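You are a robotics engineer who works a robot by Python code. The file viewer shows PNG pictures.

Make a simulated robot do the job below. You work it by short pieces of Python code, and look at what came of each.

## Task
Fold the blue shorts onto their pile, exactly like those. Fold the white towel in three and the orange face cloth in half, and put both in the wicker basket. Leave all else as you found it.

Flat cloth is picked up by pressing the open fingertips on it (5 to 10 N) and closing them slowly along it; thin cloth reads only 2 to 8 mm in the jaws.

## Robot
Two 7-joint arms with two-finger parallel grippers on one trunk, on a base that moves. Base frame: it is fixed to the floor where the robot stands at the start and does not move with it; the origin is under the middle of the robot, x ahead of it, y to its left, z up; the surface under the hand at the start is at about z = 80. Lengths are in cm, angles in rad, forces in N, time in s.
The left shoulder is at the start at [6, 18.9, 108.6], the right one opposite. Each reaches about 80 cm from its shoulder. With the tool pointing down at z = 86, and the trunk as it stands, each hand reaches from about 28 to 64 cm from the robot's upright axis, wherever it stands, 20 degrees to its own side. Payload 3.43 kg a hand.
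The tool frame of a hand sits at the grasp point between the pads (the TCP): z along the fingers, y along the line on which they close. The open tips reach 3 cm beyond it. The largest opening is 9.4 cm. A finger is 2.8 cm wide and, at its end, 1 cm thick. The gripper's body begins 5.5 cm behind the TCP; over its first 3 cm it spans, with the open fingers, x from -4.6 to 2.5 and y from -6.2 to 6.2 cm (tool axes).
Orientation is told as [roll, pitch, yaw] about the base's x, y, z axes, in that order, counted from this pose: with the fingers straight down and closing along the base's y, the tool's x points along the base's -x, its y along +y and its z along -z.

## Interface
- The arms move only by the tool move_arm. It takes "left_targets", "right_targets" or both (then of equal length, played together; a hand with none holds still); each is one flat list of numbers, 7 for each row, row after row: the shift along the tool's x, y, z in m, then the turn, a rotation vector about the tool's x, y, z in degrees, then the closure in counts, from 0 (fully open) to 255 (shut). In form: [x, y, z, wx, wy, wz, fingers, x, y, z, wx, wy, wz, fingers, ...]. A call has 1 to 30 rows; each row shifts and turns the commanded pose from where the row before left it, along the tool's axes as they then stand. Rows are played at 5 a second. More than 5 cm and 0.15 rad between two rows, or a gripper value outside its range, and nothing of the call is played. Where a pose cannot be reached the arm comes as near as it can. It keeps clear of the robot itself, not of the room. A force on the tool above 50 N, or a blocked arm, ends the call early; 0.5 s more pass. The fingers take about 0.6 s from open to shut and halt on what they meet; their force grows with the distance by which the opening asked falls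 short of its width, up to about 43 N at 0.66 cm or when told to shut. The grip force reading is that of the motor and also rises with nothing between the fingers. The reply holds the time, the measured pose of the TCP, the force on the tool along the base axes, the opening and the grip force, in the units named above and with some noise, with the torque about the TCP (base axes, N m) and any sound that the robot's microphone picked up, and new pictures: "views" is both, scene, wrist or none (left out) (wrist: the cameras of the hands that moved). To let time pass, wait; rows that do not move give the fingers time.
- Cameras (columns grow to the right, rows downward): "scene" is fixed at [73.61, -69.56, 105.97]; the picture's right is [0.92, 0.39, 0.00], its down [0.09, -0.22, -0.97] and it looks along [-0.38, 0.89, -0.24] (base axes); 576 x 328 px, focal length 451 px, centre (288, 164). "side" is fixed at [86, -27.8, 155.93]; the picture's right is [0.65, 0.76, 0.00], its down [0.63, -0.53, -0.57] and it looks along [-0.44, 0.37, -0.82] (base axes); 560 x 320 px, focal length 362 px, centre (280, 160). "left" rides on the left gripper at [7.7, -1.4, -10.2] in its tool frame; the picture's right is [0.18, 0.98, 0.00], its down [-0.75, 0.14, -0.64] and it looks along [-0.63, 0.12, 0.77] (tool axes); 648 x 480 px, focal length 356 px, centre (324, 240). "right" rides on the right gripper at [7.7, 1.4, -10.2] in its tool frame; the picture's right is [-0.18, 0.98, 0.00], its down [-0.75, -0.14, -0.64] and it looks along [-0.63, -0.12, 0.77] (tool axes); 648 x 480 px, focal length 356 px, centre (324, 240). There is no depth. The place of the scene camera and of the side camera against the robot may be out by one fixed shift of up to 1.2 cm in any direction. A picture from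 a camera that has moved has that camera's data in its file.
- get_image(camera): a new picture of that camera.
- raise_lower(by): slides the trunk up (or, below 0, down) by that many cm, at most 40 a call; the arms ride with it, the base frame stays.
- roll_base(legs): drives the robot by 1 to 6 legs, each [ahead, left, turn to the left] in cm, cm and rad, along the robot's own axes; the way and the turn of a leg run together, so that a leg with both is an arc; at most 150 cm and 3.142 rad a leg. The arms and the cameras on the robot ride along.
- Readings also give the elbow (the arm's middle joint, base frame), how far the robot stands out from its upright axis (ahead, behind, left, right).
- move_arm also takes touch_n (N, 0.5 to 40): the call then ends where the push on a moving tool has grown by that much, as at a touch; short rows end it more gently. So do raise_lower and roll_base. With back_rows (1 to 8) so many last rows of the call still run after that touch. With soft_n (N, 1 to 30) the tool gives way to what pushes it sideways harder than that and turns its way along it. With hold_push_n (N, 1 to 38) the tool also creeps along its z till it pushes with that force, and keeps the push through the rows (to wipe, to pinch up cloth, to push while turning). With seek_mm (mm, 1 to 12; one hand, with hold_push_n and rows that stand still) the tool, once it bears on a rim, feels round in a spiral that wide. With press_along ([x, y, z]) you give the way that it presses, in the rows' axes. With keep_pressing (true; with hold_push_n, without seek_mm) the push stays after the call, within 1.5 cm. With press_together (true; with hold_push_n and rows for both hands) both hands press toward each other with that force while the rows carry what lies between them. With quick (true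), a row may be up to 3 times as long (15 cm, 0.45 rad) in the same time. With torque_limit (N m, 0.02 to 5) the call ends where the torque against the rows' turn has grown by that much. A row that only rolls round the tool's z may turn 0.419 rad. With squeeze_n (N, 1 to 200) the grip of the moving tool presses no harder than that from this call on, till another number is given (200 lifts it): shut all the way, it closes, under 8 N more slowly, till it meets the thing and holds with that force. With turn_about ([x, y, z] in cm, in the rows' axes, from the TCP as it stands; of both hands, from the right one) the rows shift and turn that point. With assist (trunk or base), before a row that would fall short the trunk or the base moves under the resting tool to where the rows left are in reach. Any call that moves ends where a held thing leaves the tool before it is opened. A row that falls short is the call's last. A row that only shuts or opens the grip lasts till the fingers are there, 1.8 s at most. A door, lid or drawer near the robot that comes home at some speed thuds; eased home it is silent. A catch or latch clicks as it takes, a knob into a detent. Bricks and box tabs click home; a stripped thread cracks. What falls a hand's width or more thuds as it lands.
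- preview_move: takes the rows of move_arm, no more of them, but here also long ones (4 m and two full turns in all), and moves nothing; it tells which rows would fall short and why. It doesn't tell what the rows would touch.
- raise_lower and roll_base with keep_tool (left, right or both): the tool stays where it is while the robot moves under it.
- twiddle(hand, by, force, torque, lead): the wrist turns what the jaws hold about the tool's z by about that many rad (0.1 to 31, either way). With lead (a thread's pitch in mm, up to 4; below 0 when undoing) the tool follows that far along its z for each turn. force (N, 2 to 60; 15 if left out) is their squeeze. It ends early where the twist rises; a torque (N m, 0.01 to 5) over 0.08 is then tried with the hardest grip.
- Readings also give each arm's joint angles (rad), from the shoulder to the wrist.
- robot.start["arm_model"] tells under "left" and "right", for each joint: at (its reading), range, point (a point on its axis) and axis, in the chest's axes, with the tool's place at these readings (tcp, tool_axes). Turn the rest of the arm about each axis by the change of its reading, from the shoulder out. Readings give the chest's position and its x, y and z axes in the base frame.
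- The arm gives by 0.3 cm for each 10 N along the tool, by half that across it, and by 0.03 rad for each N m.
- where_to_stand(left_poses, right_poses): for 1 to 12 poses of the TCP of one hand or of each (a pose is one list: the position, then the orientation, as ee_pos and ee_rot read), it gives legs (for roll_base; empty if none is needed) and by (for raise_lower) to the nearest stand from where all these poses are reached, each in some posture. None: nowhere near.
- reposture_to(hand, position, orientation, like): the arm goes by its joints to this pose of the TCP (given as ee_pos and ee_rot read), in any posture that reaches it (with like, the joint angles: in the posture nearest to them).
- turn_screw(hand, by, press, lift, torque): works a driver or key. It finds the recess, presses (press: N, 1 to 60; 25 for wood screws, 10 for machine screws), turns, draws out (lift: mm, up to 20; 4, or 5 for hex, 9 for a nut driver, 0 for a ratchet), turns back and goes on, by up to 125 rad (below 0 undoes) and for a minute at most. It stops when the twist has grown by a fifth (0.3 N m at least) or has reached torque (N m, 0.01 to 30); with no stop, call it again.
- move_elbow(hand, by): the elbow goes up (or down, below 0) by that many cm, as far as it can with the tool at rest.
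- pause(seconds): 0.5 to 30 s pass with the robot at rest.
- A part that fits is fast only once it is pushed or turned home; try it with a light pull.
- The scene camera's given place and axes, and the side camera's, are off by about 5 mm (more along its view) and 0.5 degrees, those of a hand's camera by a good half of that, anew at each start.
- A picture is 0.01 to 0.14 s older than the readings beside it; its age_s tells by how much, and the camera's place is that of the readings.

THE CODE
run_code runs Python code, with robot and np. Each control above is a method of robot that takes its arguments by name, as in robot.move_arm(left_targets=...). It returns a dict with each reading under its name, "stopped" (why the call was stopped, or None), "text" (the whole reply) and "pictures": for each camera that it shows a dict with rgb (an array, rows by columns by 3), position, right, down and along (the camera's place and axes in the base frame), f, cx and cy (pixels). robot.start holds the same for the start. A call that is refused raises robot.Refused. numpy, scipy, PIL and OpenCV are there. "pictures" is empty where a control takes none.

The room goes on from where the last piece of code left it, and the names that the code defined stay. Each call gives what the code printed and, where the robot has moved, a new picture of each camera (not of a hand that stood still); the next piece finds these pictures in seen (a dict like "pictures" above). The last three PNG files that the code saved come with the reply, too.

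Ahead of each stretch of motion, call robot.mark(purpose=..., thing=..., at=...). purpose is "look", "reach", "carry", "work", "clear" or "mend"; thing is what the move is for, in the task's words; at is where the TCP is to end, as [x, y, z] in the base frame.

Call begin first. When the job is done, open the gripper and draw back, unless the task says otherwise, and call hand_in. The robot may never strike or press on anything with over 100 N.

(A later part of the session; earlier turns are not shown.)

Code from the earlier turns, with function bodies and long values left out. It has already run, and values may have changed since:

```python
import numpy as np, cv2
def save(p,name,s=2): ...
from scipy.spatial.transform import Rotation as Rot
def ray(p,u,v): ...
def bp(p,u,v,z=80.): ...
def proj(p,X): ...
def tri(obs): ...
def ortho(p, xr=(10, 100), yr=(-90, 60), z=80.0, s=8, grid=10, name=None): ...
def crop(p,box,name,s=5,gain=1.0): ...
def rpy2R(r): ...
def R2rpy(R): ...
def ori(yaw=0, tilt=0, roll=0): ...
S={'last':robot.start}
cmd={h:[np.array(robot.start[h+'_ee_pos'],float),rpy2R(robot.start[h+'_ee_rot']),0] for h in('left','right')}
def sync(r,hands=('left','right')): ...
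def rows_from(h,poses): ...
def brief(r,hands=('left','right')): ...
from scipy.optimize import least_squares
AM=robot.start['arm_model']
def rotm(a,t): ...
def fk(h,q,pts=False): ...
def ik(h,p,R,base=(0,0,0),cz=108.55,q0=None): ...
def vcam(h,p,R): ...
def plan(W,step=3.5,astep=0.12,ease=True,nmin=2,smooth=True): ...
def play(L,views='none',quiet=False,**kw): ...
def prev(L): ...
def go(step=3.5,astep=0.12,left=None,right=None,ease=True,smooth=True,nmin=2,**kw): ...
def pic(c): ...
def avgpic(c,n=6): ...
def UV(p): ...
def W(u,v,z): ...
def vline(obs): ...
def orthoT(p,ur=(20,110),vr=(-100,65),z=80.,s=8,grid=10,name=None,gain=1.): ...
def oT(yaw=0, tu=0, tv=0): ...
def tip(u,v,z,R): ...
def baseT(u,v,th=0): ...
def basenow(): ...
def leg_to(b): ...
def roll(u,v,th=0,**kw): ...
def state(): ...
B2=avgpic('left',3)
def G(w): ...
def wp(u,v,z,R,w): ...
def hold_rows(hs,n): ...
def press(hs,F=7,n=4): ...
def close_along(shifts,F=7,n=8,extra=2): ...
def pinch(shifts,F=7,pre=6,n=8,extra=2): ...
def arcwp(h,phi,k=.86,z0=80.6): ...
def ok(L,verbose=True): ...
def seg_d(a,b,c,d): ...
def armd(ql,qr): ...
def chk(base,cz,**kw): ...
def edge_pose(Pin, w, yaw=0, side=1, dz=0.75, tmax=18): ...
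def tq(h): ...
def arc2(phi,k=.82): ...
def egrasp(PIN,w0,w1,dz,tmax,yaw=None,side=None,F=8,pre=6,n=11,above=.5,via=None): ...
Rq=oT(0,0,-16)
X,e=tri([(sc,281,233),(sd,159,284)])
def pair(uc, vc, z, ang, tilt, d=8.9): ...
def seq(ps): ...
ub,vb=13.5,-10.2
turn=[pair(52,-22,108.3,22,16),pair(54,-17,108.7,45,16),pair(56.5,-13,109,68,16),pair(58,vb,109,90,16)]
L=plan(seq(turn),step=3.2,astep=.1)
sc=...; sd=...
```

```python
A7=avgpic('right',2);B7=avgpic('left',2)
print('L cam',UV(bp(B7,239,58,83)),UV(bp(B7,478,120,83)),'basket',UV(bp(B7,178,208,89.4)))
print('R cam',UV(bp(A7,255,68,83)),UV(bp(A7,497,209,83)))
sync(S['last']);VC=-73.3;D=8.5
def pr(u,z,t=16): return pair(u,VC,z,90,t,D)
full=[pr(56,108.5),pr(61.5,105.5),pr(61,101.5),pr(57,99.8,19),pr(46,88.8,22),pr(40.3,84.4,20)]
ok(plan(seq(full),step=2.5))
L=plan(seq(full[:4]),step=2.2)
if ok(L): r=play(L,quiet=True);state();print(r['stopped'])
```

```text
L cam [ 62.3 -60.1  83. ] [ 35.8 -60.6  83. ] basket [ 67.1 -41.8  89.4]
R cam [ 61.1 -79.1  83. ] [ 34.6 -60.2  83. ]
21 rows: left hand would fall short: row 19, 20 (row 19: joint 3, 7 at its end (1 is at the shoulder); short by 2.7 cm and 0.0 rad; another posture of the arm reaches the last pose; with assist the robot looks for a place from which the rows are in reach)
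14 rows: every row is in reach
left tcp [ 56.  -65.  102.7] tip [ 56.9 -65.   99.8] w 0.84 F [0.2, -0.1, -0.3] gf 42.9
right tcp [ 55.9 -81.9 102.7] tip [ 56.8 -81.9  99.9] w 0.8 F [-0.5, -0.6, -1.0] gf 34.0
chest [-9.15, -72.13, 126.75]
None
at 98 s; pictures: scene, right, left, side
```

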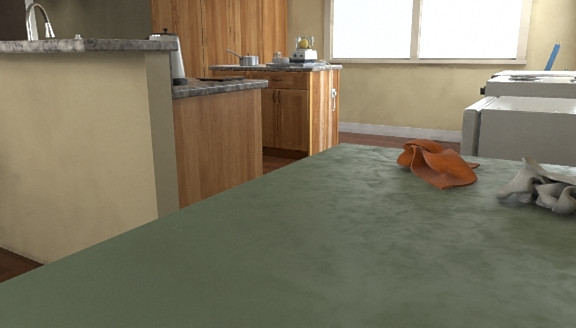

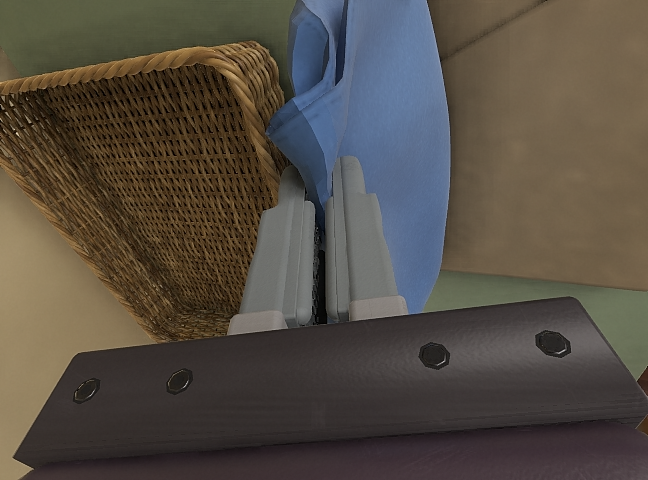

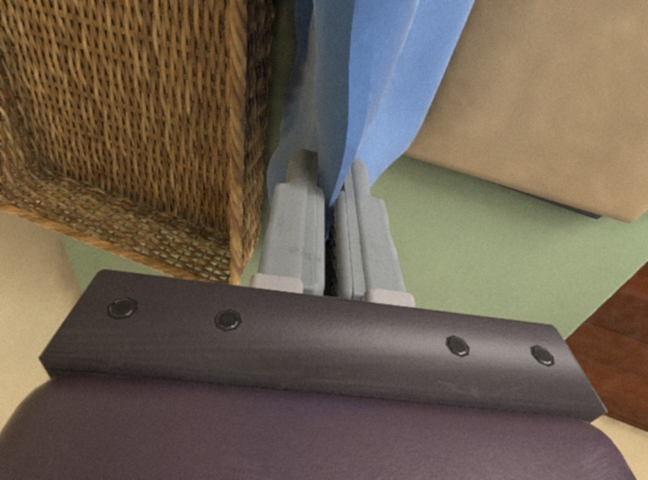

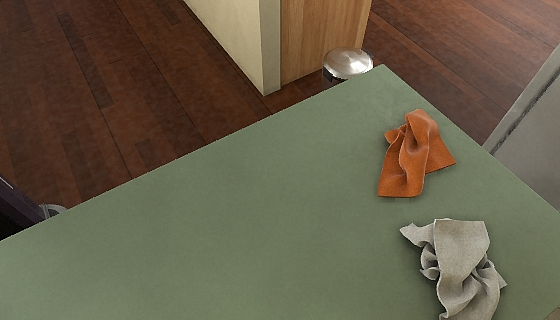

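```python
sync(S['last']);brief(S['last'])
for t1,t2 in((16,12),(12,6),(8,2),(30,35),(35,40)):
    print(t1,t2,end=' ');ok(plan(seq([pr(46,88.8,t1),pr(40.3,84.4,t2)]),step=2.3))
```

```text
t 97.8 stopped None
  left [46.24, -72.22, 102.67] [-18.9, -0.1, 81.9] F [0.2, -0.1, -0.3] w 0.84 gf 42.9 q [-0.265, 0.782, 0.243, 1.56, -0.349, 0.248, 2.154]
  right [43.78, -89.0, 102.7] [-18.8, -0.2, 82.1] F [-0.5, -0.6, -1.0] w 0.8 gf 34.0 q [-0.215, 0.78, 0.213, 1.614, -0.314, 0.218, -1.054]
16 12 12 rows: every row is in reach
12 6 12 rows: every row is in reach
8 2 12 rows: every row is in reach
30 35 12 rows: left hand would fall short: row 7, 8, 9, 10, 11, 12 (row 7: joint 3, 7 at its end (1 is at the shoulder); short by 2.4 cm and 0.035 rad; another posture of the arm reaches the last pose; with assist the robot looks for a place from which the rows are in reach)
35 40 12 rows: left hand would fall short: row 6, 7, 8, 9, 10, 11, 12 (row 6: joint 3, 7 at its end (1 is at the shoulder); short by 1.9 cm and 0.035 rad; another posture of the arm reaches the last pose; with assist the robot looks for a place from which the rows are in reach)
at 98 s; pictures: scene, side
```

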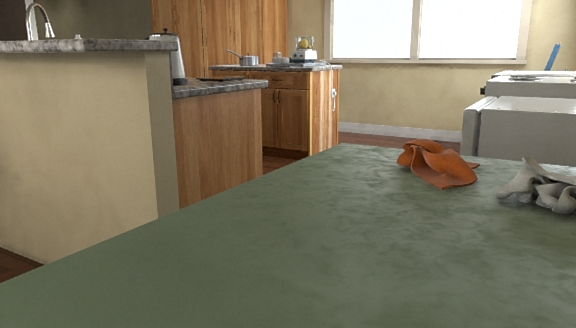

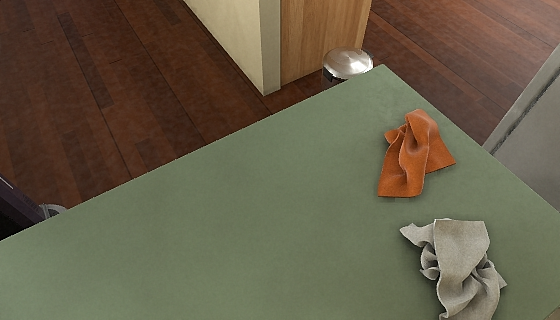

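```python
L=plan(seq([pr(45.5,89.5,14),pr(39.7,85.2,10)]),step=2.0)
if ok(L): r=play(L,quiet=True);state();print(r['stopped']);brief(r)
A7=avgpic('right',2);B7=avgpic('left',2)
orthoT(A7,vr=(-95,-50),ur=(28,73),z=84.3,s=16,name='a.png',gain=1.4,grid=5);orthoT(B7,vr=(-80,-35),ur=(28,73),z=84.3,s=16,name='b.png',gain=1.1,grid=5)
```

```text
13 rows: every row is in reach
left tcp [ 39.2 -64.8  88.2] tip [ 39.8 -64.8  85.3] w 0.84 F [1.5, -1.0, 0.7] gf 43.0
right tcp [ 39.2 -81.8  88.1] tip [ 39.8 -81.8  85.2] w 0.8 F [0.7, 0.1, 1.2] gf 34.7
chest [-9.24, -72.15, 126.41]
None
t 101.0 stopped None
  left [29.69, -69.69, 88.23] [-10.3, 0.0, 81.9] F [1.5, -1.0, 0.7] w 0.84 gf 43.0 q [-0.374, 0.419, 1.379, 1.112, -0.798, 0.091, 2.726]
  right [27.33, -86.51, 88.11] [-10.3, 0.1, 81.8] F [0.7, 0.1, 1.2] w 0.8 gf 34.7 q [-0.325, 0.44, 1.326, 1.187, -1.288, 0.063, 0.044]
at 101 s; pictures: scene, right, left, side, a.png, b.png
```

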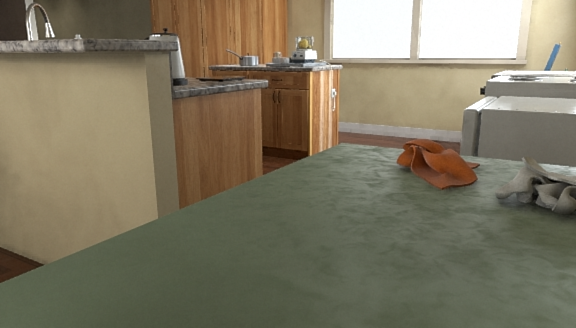

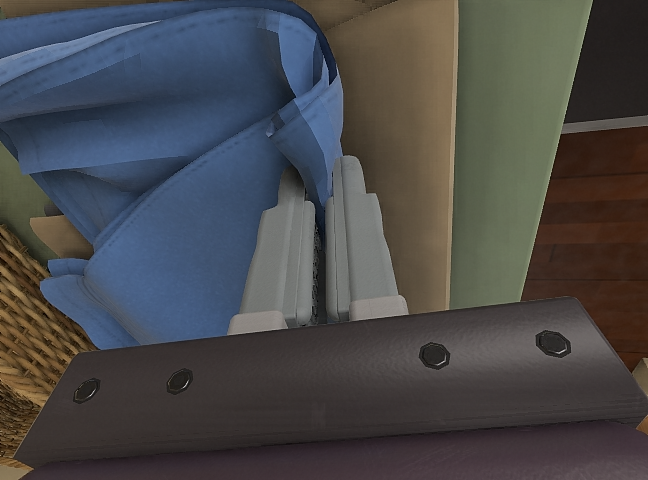

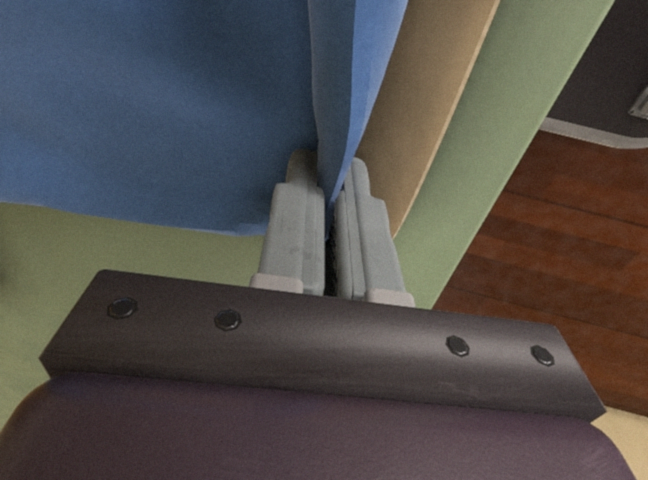

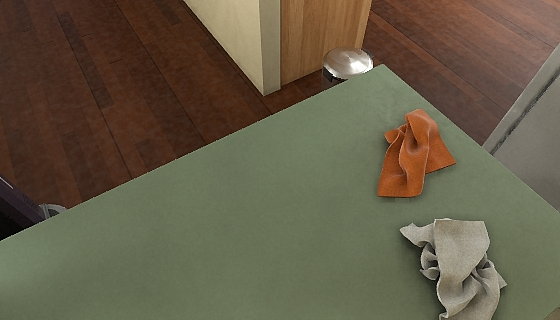

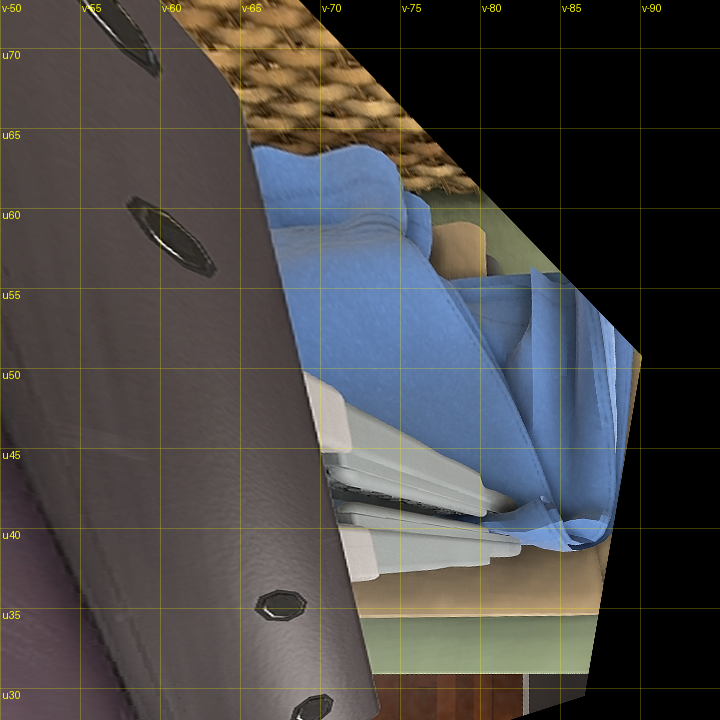

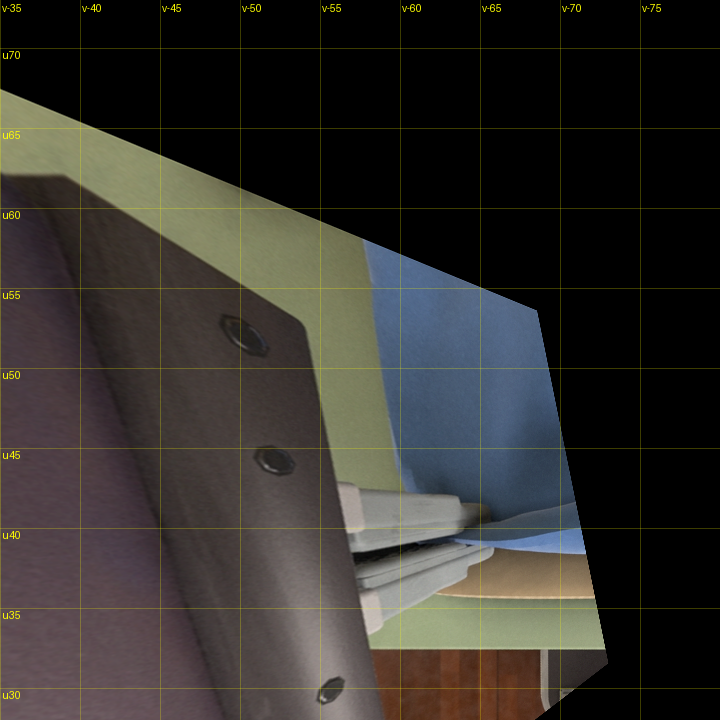

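```python
sync(S['last']);R9=pr(0,0,10)['left'][1]
vs={'left':-64.8,'right':-81.8}
pre={h:[wp(39.7-(w-.8)/2,vs[h],84.9+.09*w,R9,w) for w in(1.6,2.8,4.0,5.2,6.0)] for h in vs}
def chain(pre,W,**kw):
    keep={h:list(cmd[h]) for h in pre}
    for h in pre: cmd[h]=list(pre[h][-1])
    L=plan(W,**kw)
    for h in pre: cmd[h]=keep[h]
    return {h:pre[h]+L[h] for h in pre}
L=chain(pre,{'left':[wp(36,-64.5,92,oT(80,5),6.2),wp(33,-57,104,oT(-10,0),6)],'right':[wp(36,-82,92,oT(80,5),6.2),wp(33,-80,104,oT(5,0),6)]},step=3,astep=.14)
robot.mark(purpose='clear',thing='blue shorts',at=L['right'][-1][0].tolist())
if ok(L): r=play(L,quiet=True);state();print(r['stopped']);brief(r)
A7=avgpic('right',3);B7=avgpic('left',3)
orthoT(A7,vr=(-98,-52),ur=(28,73),z=84.3,s=18,name='a.png',gain=1.4,grid=5);orthoT(B7,vr=(-95,-48),ur=(28,73),z=84.3,s=18,name='b.png',gain=1.1,grid=5)
```

```text
20 rows: every row is in reach
left tcp [ 33.1 -57.  106.9] tip [ 33.1 -57.1 103.9] w 6.04 F [0.4, -0.1, 0.0] gf 0.0
right tcp [ 33.  -80.1 106.9] tip [ 33.  -80.1 103.9] w 6.0 F [-0.6, -0.3, 0.2] gf 0.0
chest [-9.32, -72.11, 126.65]
None
t 106.8 stopped None
  left [24.71, -61.14, 106.93] [-0.1, 0.1, -17.9] F [0.4, -0.1, 0.0] w 6.04 gf 0.0 q [-0.131, 0.087, 0.646, 2.084, 0.002, 0.325, -0.049]
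  right [21.43, -83.93, 106.87] [-0.1, 0.2, -3.2] F [-0.6, -0.3, 0.2] w 6.0 gf 0.0 q [-0.408, 0.361, 0.26, 2.241, -0.005, 0.283, 0.337]
at 107 s; pictures: scene, right, left, side, a.png, b.png
```

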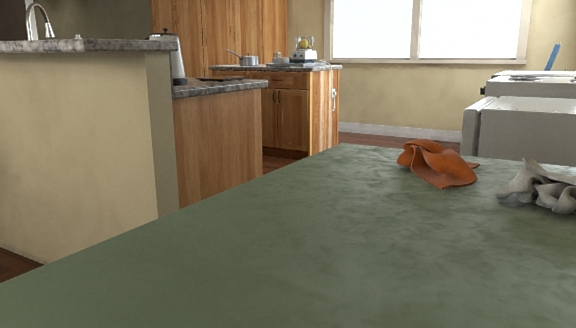

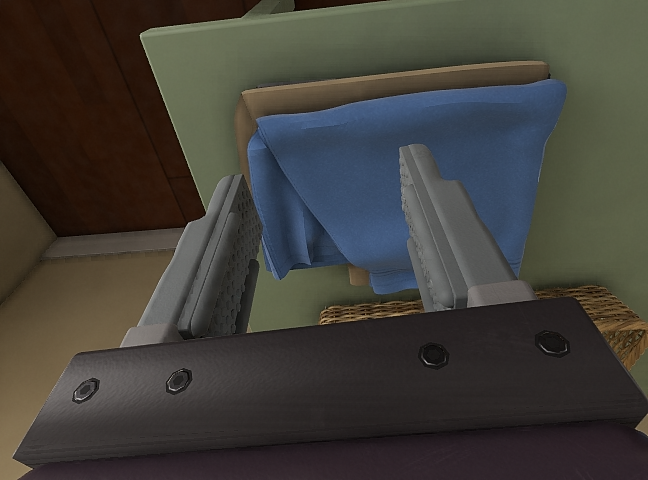

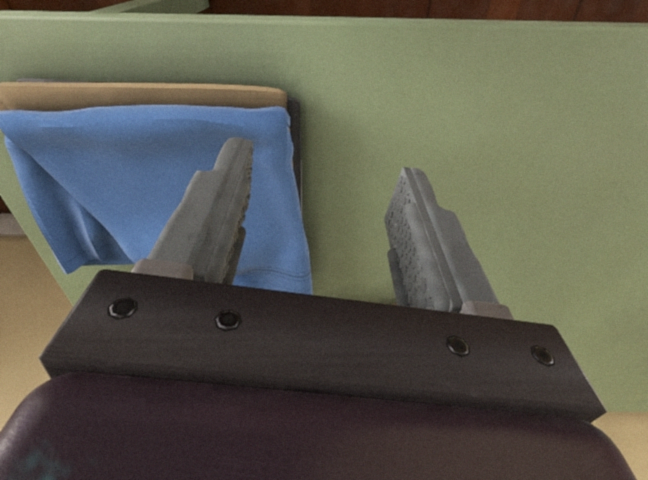

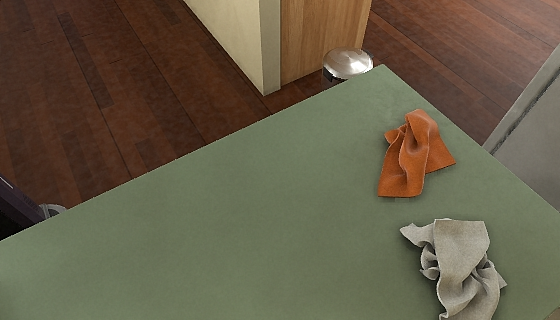

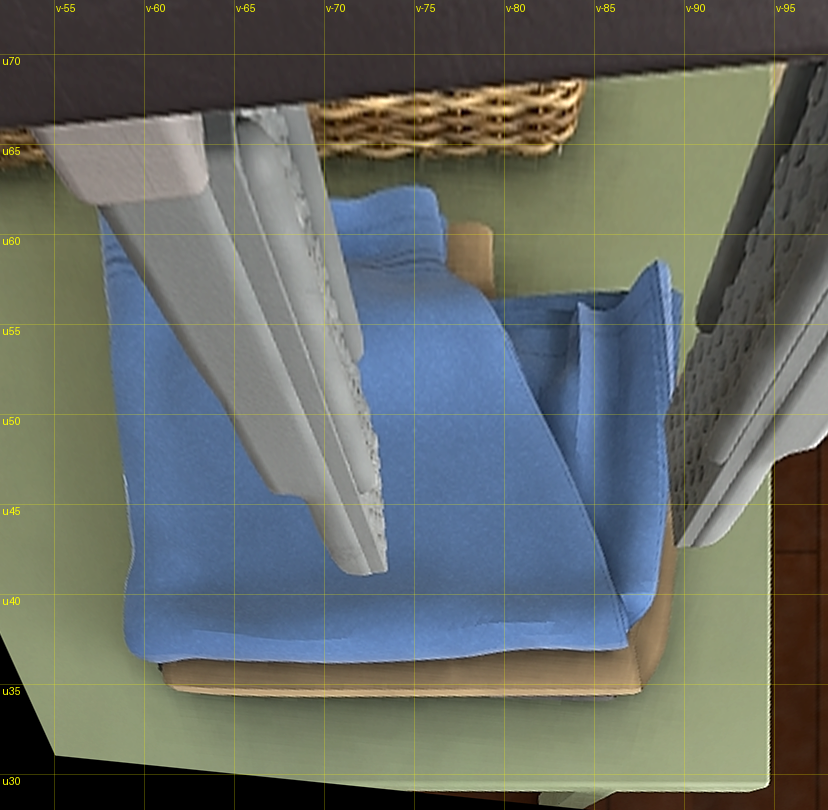

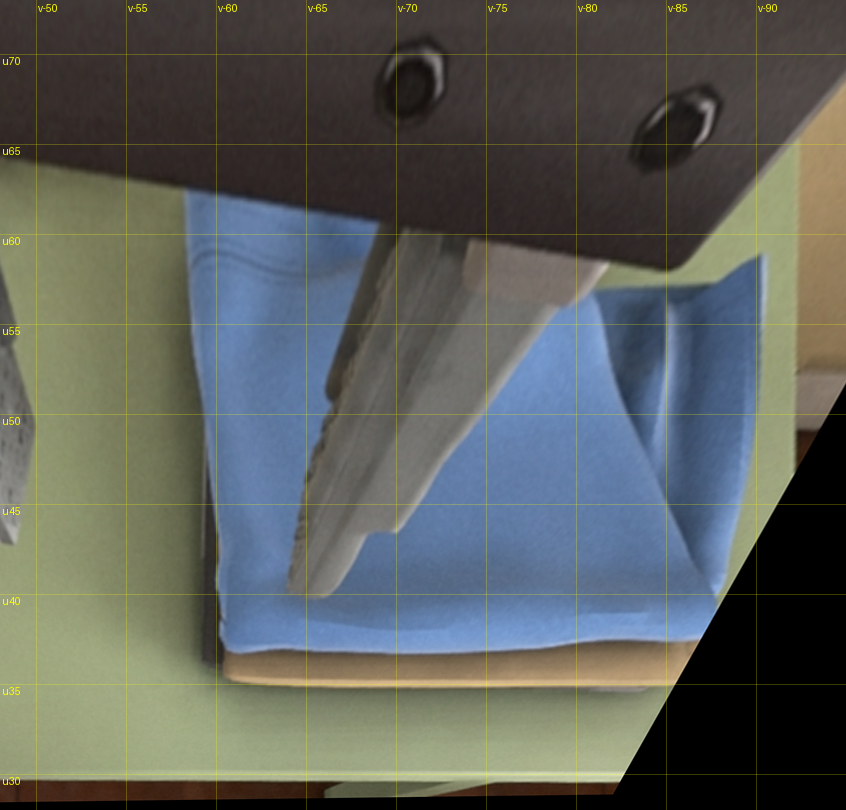

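```python
sd=avgpic('side',8);sc=avgpic('scene',8)
crop(A7,(220,60,580,310),'a.png',4,1.6)
crop(sd,(385,200,525,320),'b.png',9,1.15);crop(sc,(470,140,576,230),'c.png',11,1.4)
```

```text
at 107 s; pictures: a.png, b.png, c.png
```

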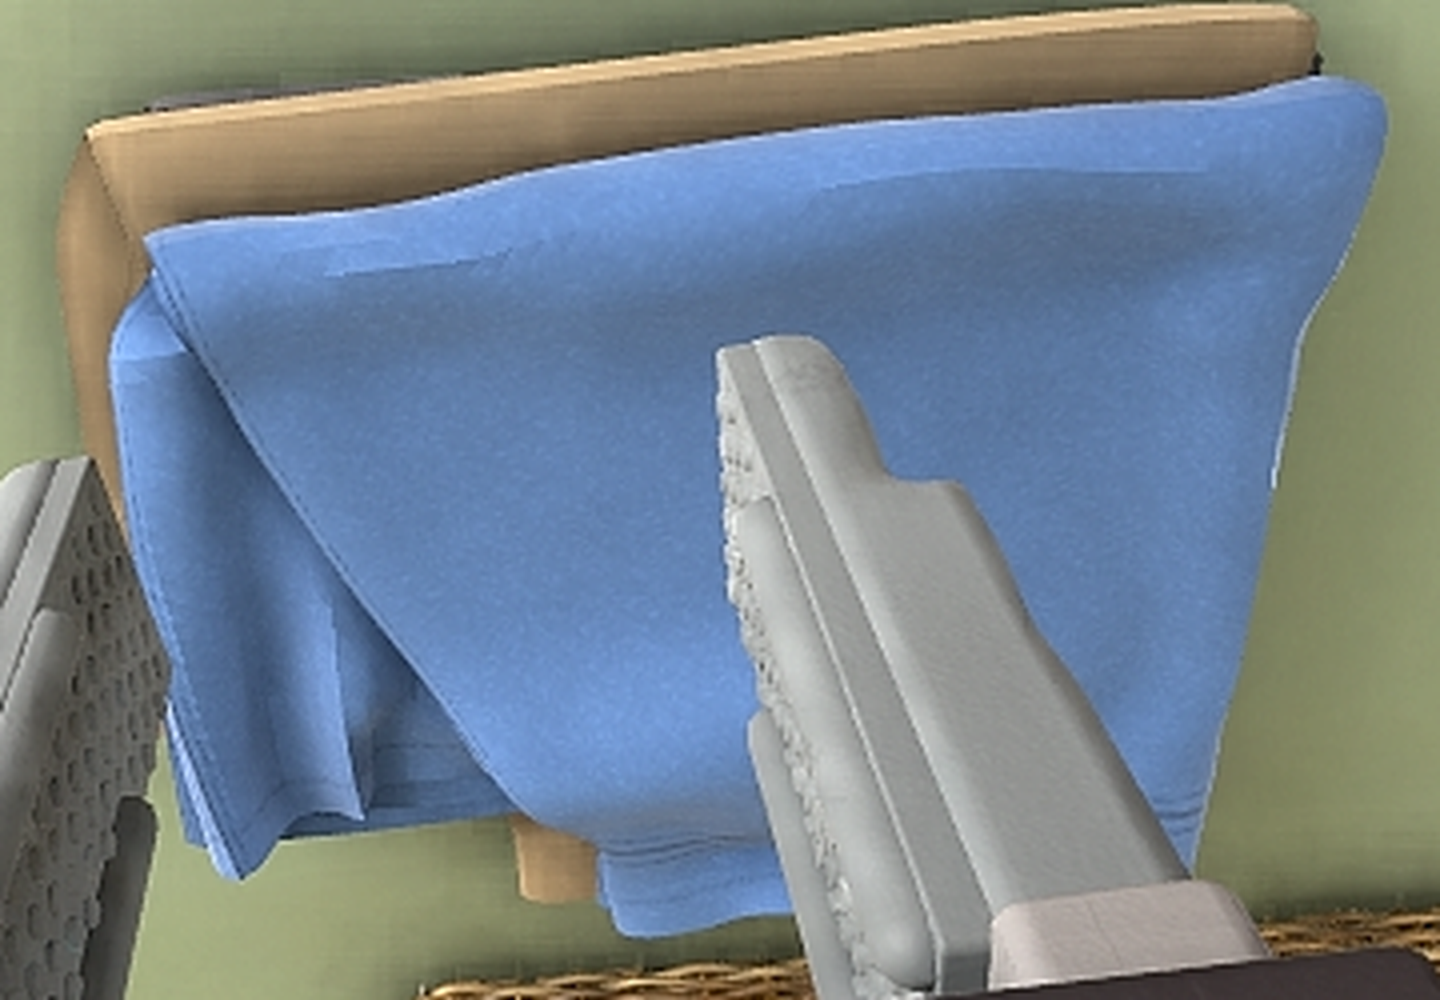

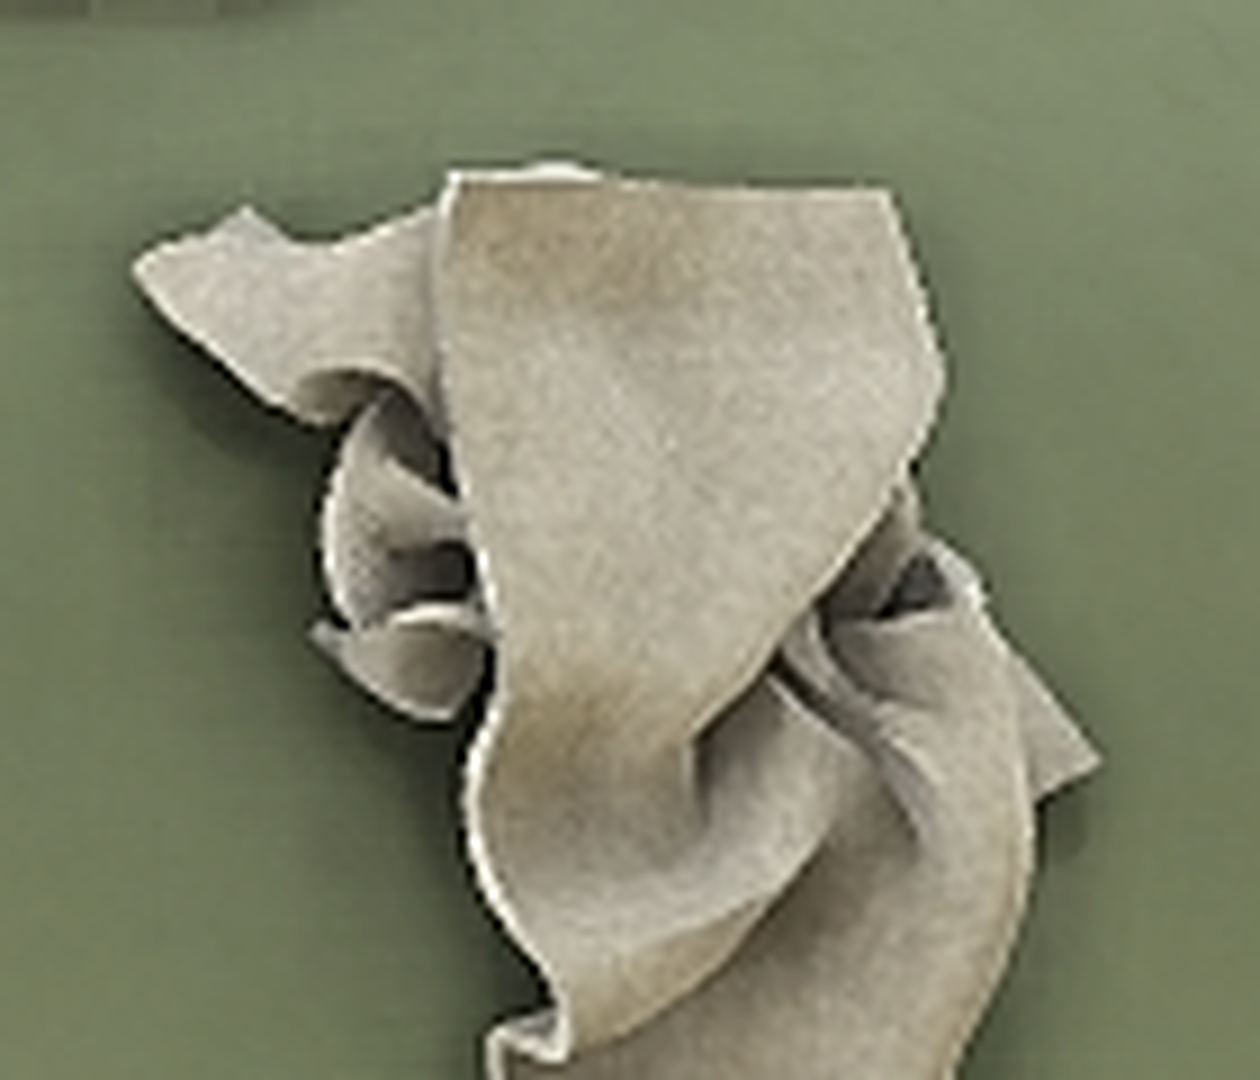

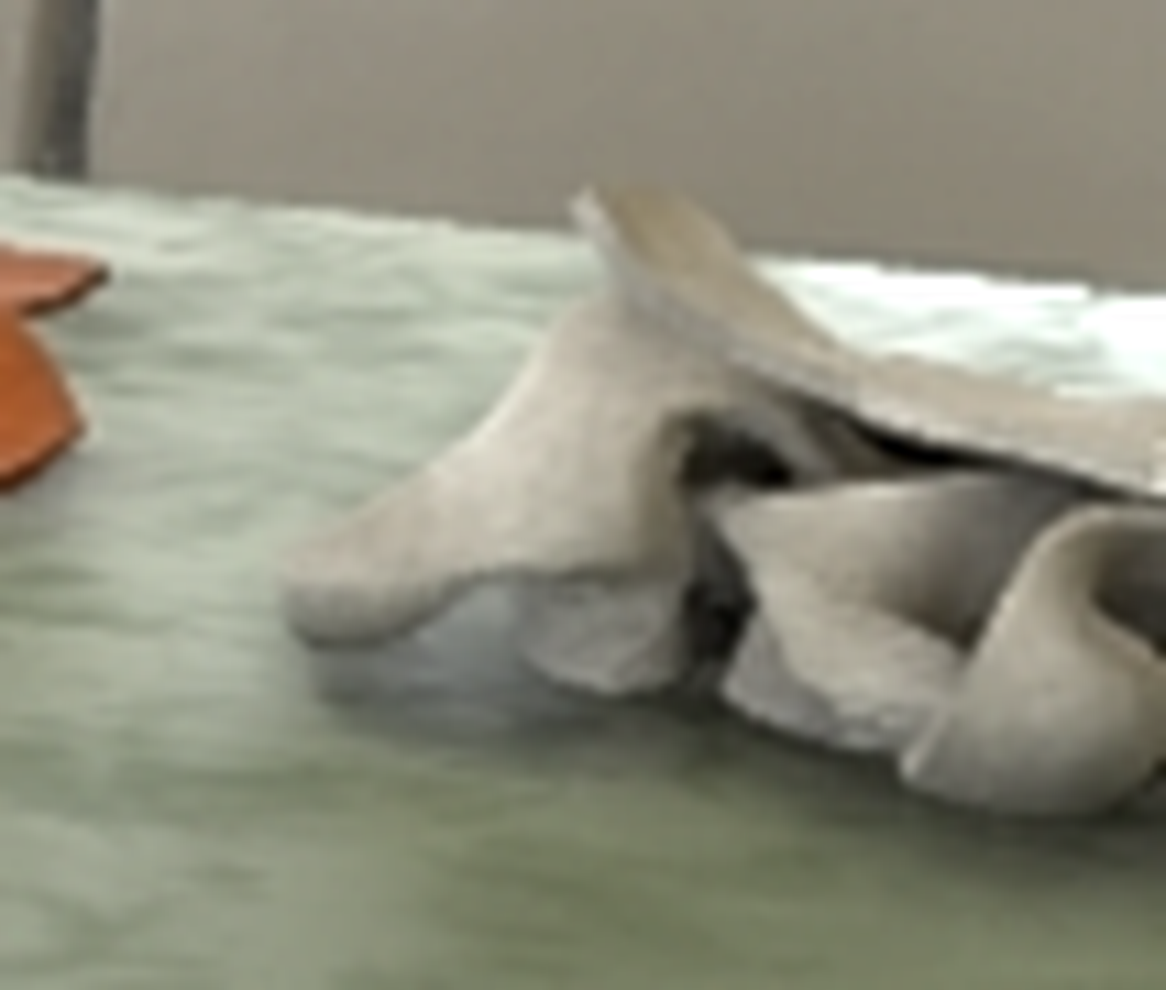

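```python
X,e=tri([(sd,435.2,219.6),(sc,523.2,157.7)]);print('corner A',UV(X),e)
robot.mark(purpose='reach',thing='white towel',at=X.tolist())
r=roll(17,5);state()
B8=avgpic('left',4);save(B8,'a.png',2);crop(B2,(490,150,648,320),'b.png',7,1.1)
```

```text
corner A [78.4 29.1 87.8] [[0.3, 0.4], [-0.6, -0.1]]
base uv [18.5  4.5  0. ] -0.7 stopped None t 111.2
left tcp [ 50.8  19.3 106.9] tip [ 50.8  19.3 103.9] w 6.04 F [0.4, 0.0, -0.1] gf 0.0
right tcp [ 50.3  -3.7 106.9] tip [ 50.3  -3.7 103.9] w 6.0 F [-0.5, -0.5, 0.2] gf 0.2
chest [18.8, 1.65, 126.67]
at 111 s; pictures: scene, right, left, side, a.png, b.png
```

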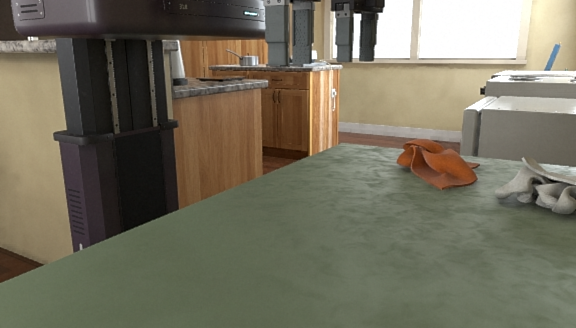

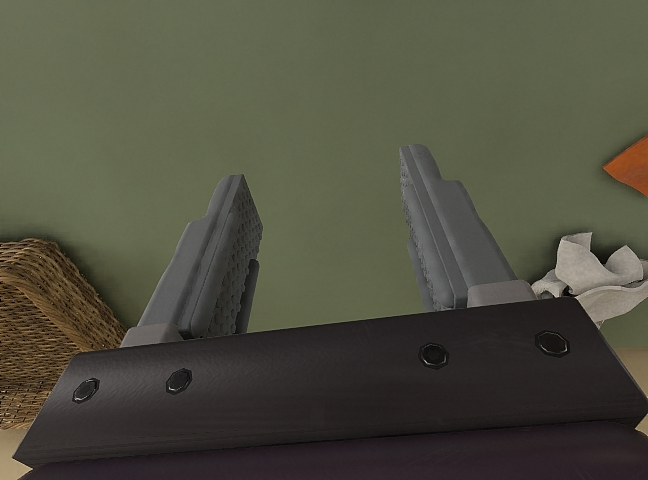

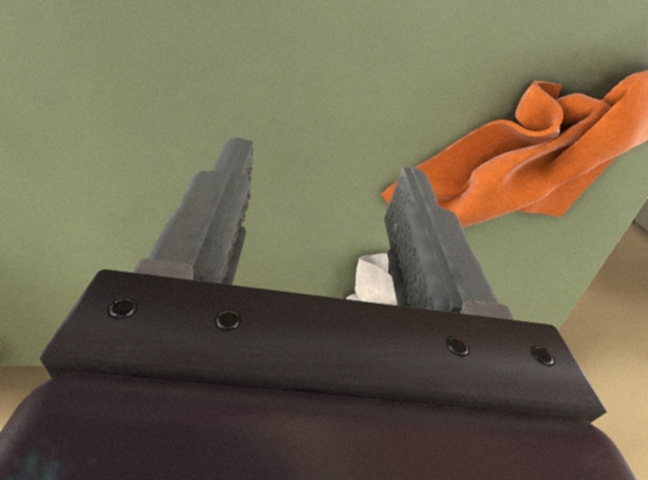

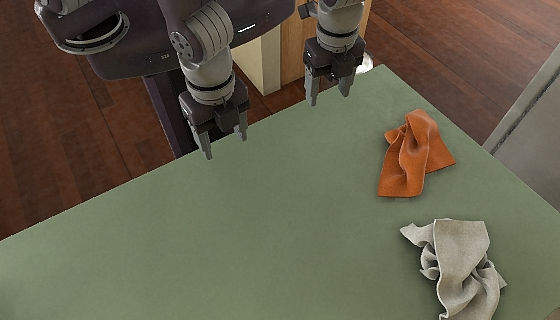

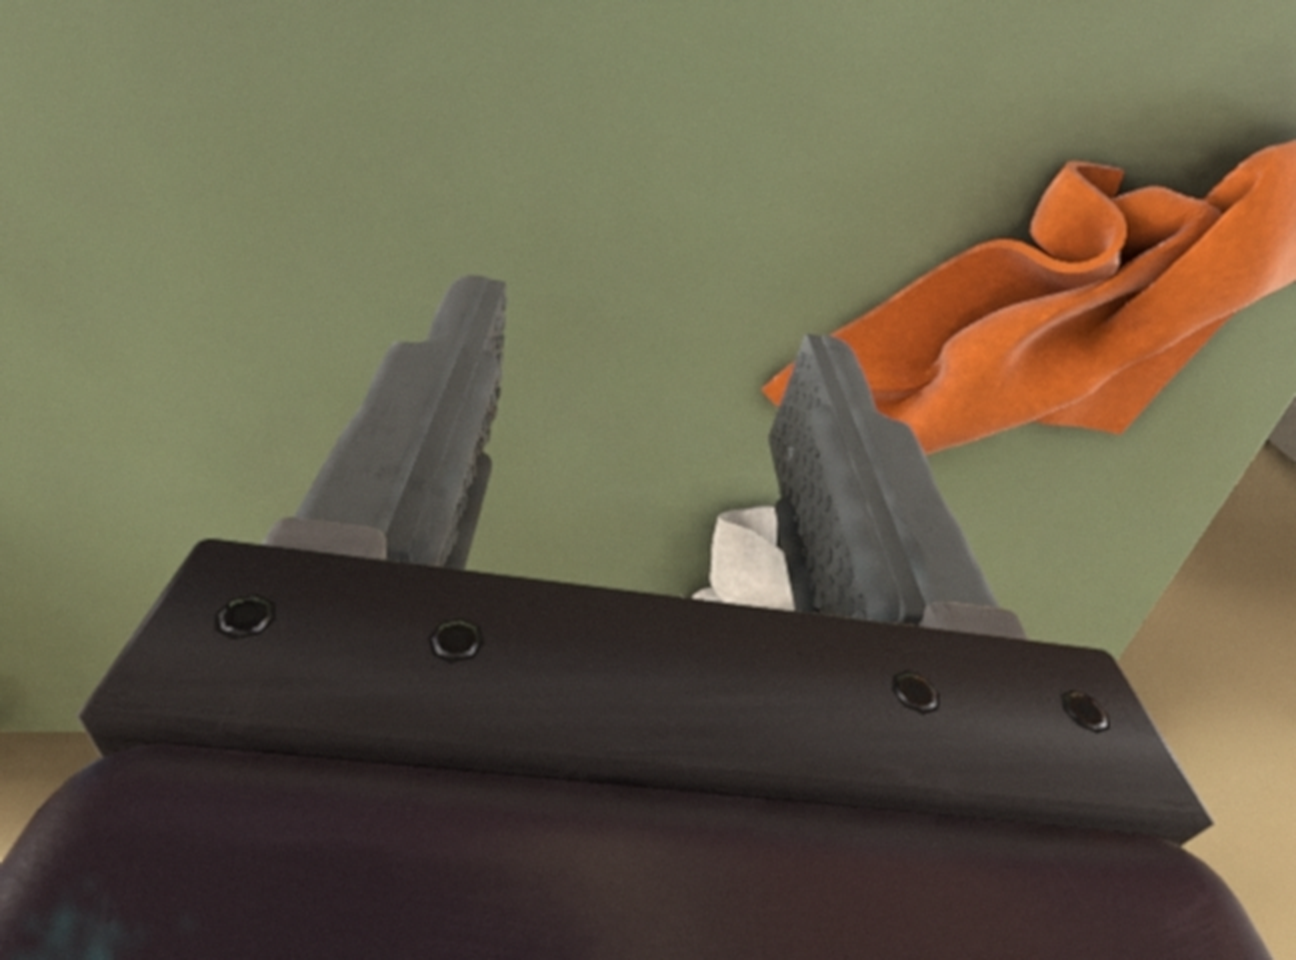

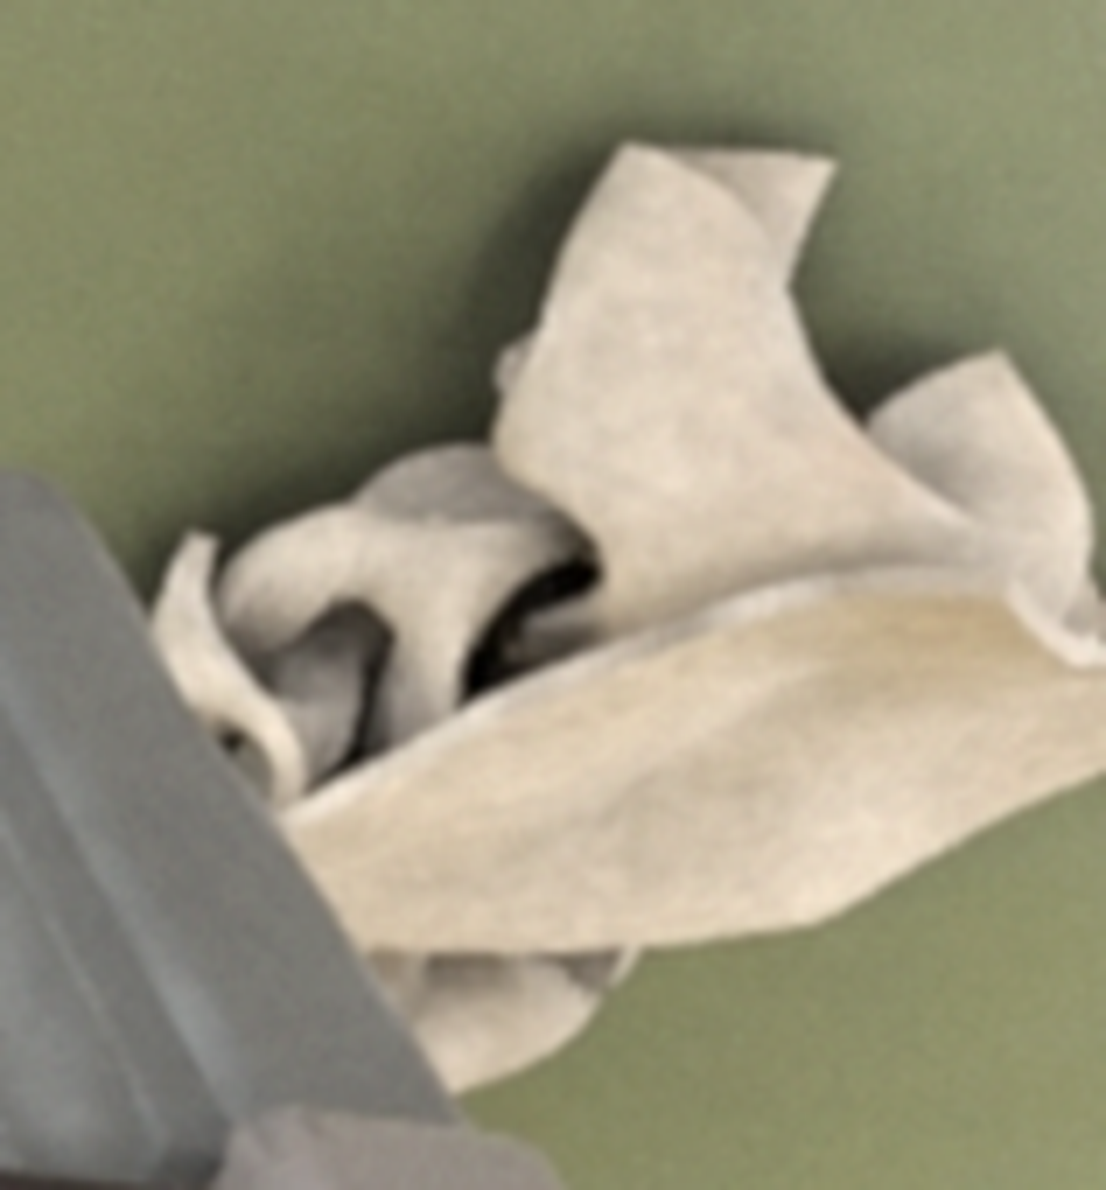

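```python
def oD(head,tilt,yaw):
    # fingers lean by tilt toward the heading (table axes); yaw: roll of the hand about its own axis
    return Rot.from_rotvec([0,0,np.radians(head)]).as_matrix()@oT(yaw,tilt)
def tp(P3,R,w,back=0): return (np.asarray(P3)-(3+back)*R[:,2],R,G(w))
sync(S['last'])
Ra=oD(7,55,-90);CA=W(79.0,28.4,87.8)
L=plan({'left':[wp(62,24,99,oD(5,28,-50),5),tp(CA,Ra,4.2,6)]},step=3.5,astep=.14)
if ok(L): r=play(L,quiet=True);state();brief(r,['left'])
B9=avgpic('left',4);sd=avgpic('side',3);sc=avgpic('scene',3);save(B9,'a.png',2)
```

```text
13 rows: left hand would fall short: row 11, 12 (row 11: joint 3, 5 at its end (1 is at the shoulder); short by 2.6 cm and 0.14 rad; another posture of the arm reaches the last pose; with assist the robot looks for a place from which the rows are in reach)
at 111 s; pictures: scene, side, a.png
```

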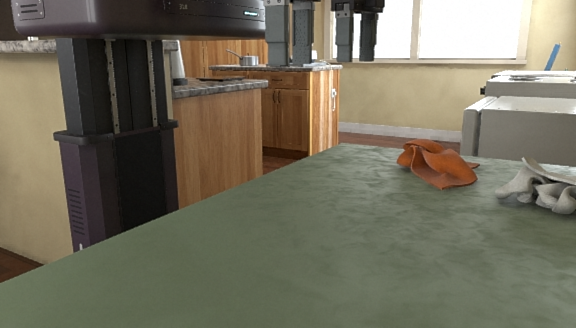

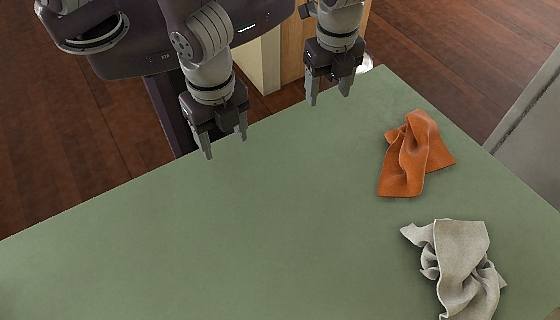

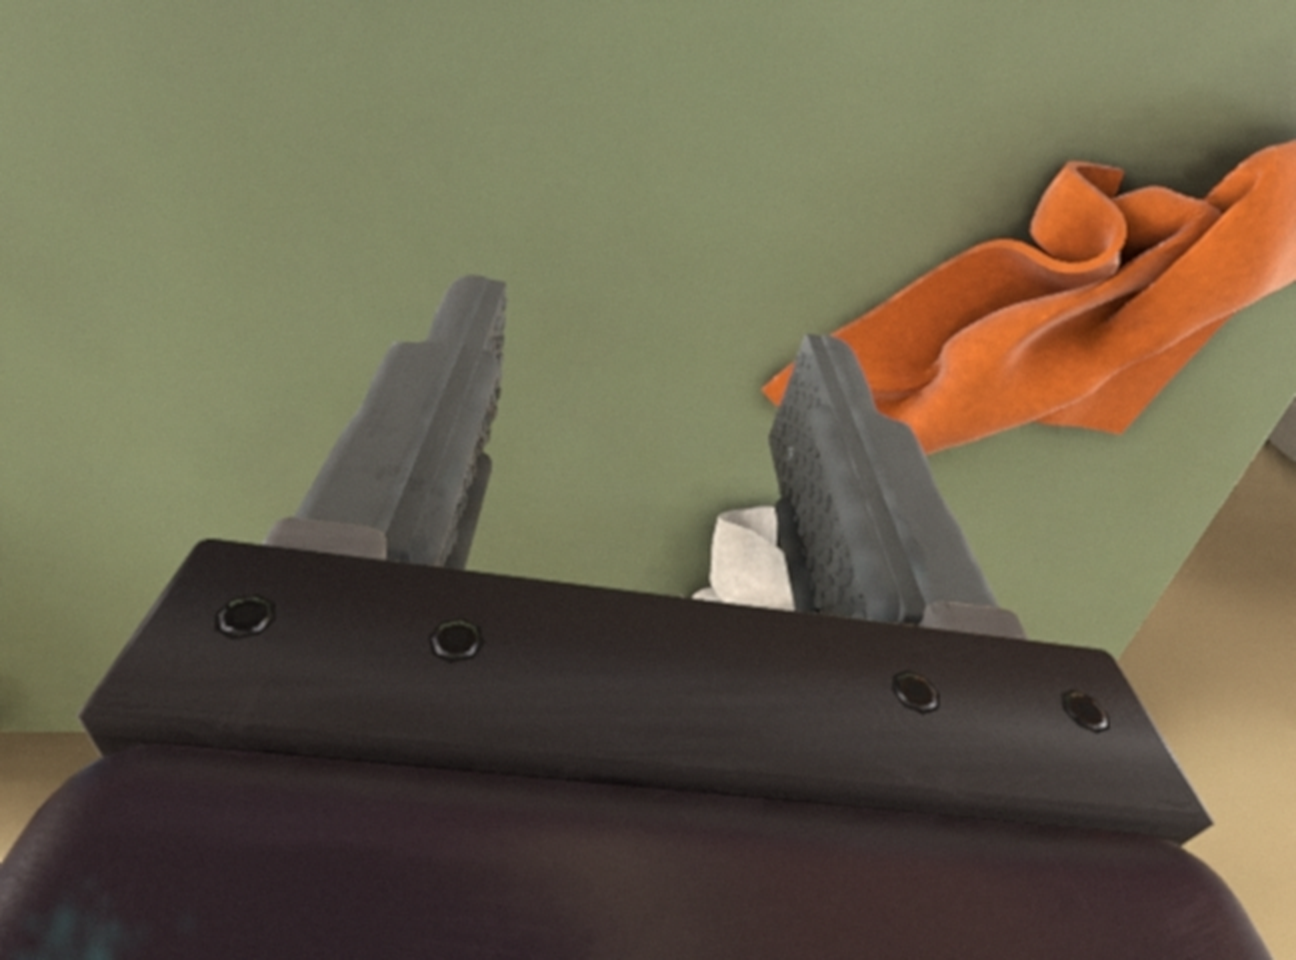

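```python
def chest():
    r=S['last'];return np.array(r['chest position'],float),np.array(r['chest axes'],float).T
def ikc(h,p,R,q0,wq=.03):
    c,A=chest();pl=A.T@(np.array(p)-c);Rl=A.T@R
    rg=np.array(AM[h]['range']);lo,hi=rg[:,0]+.03,rg[:,1]-.015
    q0=np.clip(np.array(q0,float),lo+1e-3,hi-1e-3)
    def f(q):
        a,B=fk(h,q);return np.r_[a-pl,30*Rot.from_matrix(B@Rl.T).as_rotvec(),wq*(q-q0)]
    s=least_squares(f,q0,bounds=(lo,hi),max_nfev=100);return s.x,np.linalg.norm(s.fun[:6])
def fkc(h,q):
    c,A=chest();p,Q=fk(h,q);return c+A@p,A@Q
def qnow(h): return np.array(S['last'][h+'_joint angles'],float)
def jway(h,goals,seeds=None,m=6,q=None):
    """waypoints along a joint-space path through the goals"""
    q=qnow(h) if q is None else q;out=[];g0=cmd[h][2];off=cmd[h][0]-fkc(h,qnow(h))[0]
    for i,(p,R,g) in enumerate(goals):
        sd_=q.copy() if not seeds or seeds[i] is None else np.array(seeds[i],float)
        q1,e=ikc(h,p,R,sd_);print(h,'goal',i,'err',round(e,2),q1.round(2))
        for s in np.arange(1,m+1)/m:
            a,B=fkc(h,q+(q1-q)*s);out.append((a+off*(1-s),B,g0+(g-g0)*s))
        out[-1]=(np.array(p),R,g);q=q1;g0=g;off=off*0
    return out
brief(S['last'],['left'])
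Wl=jway('left',[tp(CA,Ra,4.2,6)],[[0.1,.6,.8,1.6,0,-.8,-1.57]])
print([UV(p+3*R[:,2]).tolist() for p,R,g in Wl])
L=plan({'left':Wl},step=3.5,astep=.14)
if ok(L):
    r=play(L,quiet=True);state();brief(r,['left'])
    B9=avgpic('left',4);sd=avgpic('side',3);sc=avgpic('scene',3);save(B9,'a.png',2)
```

```text
t 111.2 stopped None
  left [53.03, 11.91, 106.9] [0.0, 0.1, -19.1] F [0.4, 0.0, -0.1] w 6.04 gf 0.0 q [-0.129, 0.087, 0.646, 2.086, 0.003, 0.323, -0.052]
left goal 0 err 0.0 [ 0.09  0.84  0.86  1.44  0.05 -0.96 -1.57]
[[56.6, 19.6, 101.1], [61.9, 20.5, 98.4], [66.4, 21.9, 96.1], [70.0, 23.6, 94.1], [72.6, 25.6, 92.5], [74.1, 27.8, 91.2]]
14 rows: every row is in reach
left tcp [71.8 27.6 92.9] tip [74.2 27.9 91.2] w 4.22 F [0.0, -0.2, 0.8] gf 0.0
right tcp [ 50.3  -3.6 106.9] tip [ 50.3  -3.6 103.9] w 6.0 F [-0.4, -0.5, 0.4] gf 0.0
chest [18.91, 1.83, 126.66]
t 114.8 stopped None
  left [74.93, 17.2, 92.93] [55.0, -0.1, -91.1] F [0.0, -0.2, 0.8] w 4.22 gf 0.0 q [0.091, 0.539, 1.477, 0.897, 0.056, -0.735, -1.585]
at 115 s; pictures: scene, left, side, a.png
```

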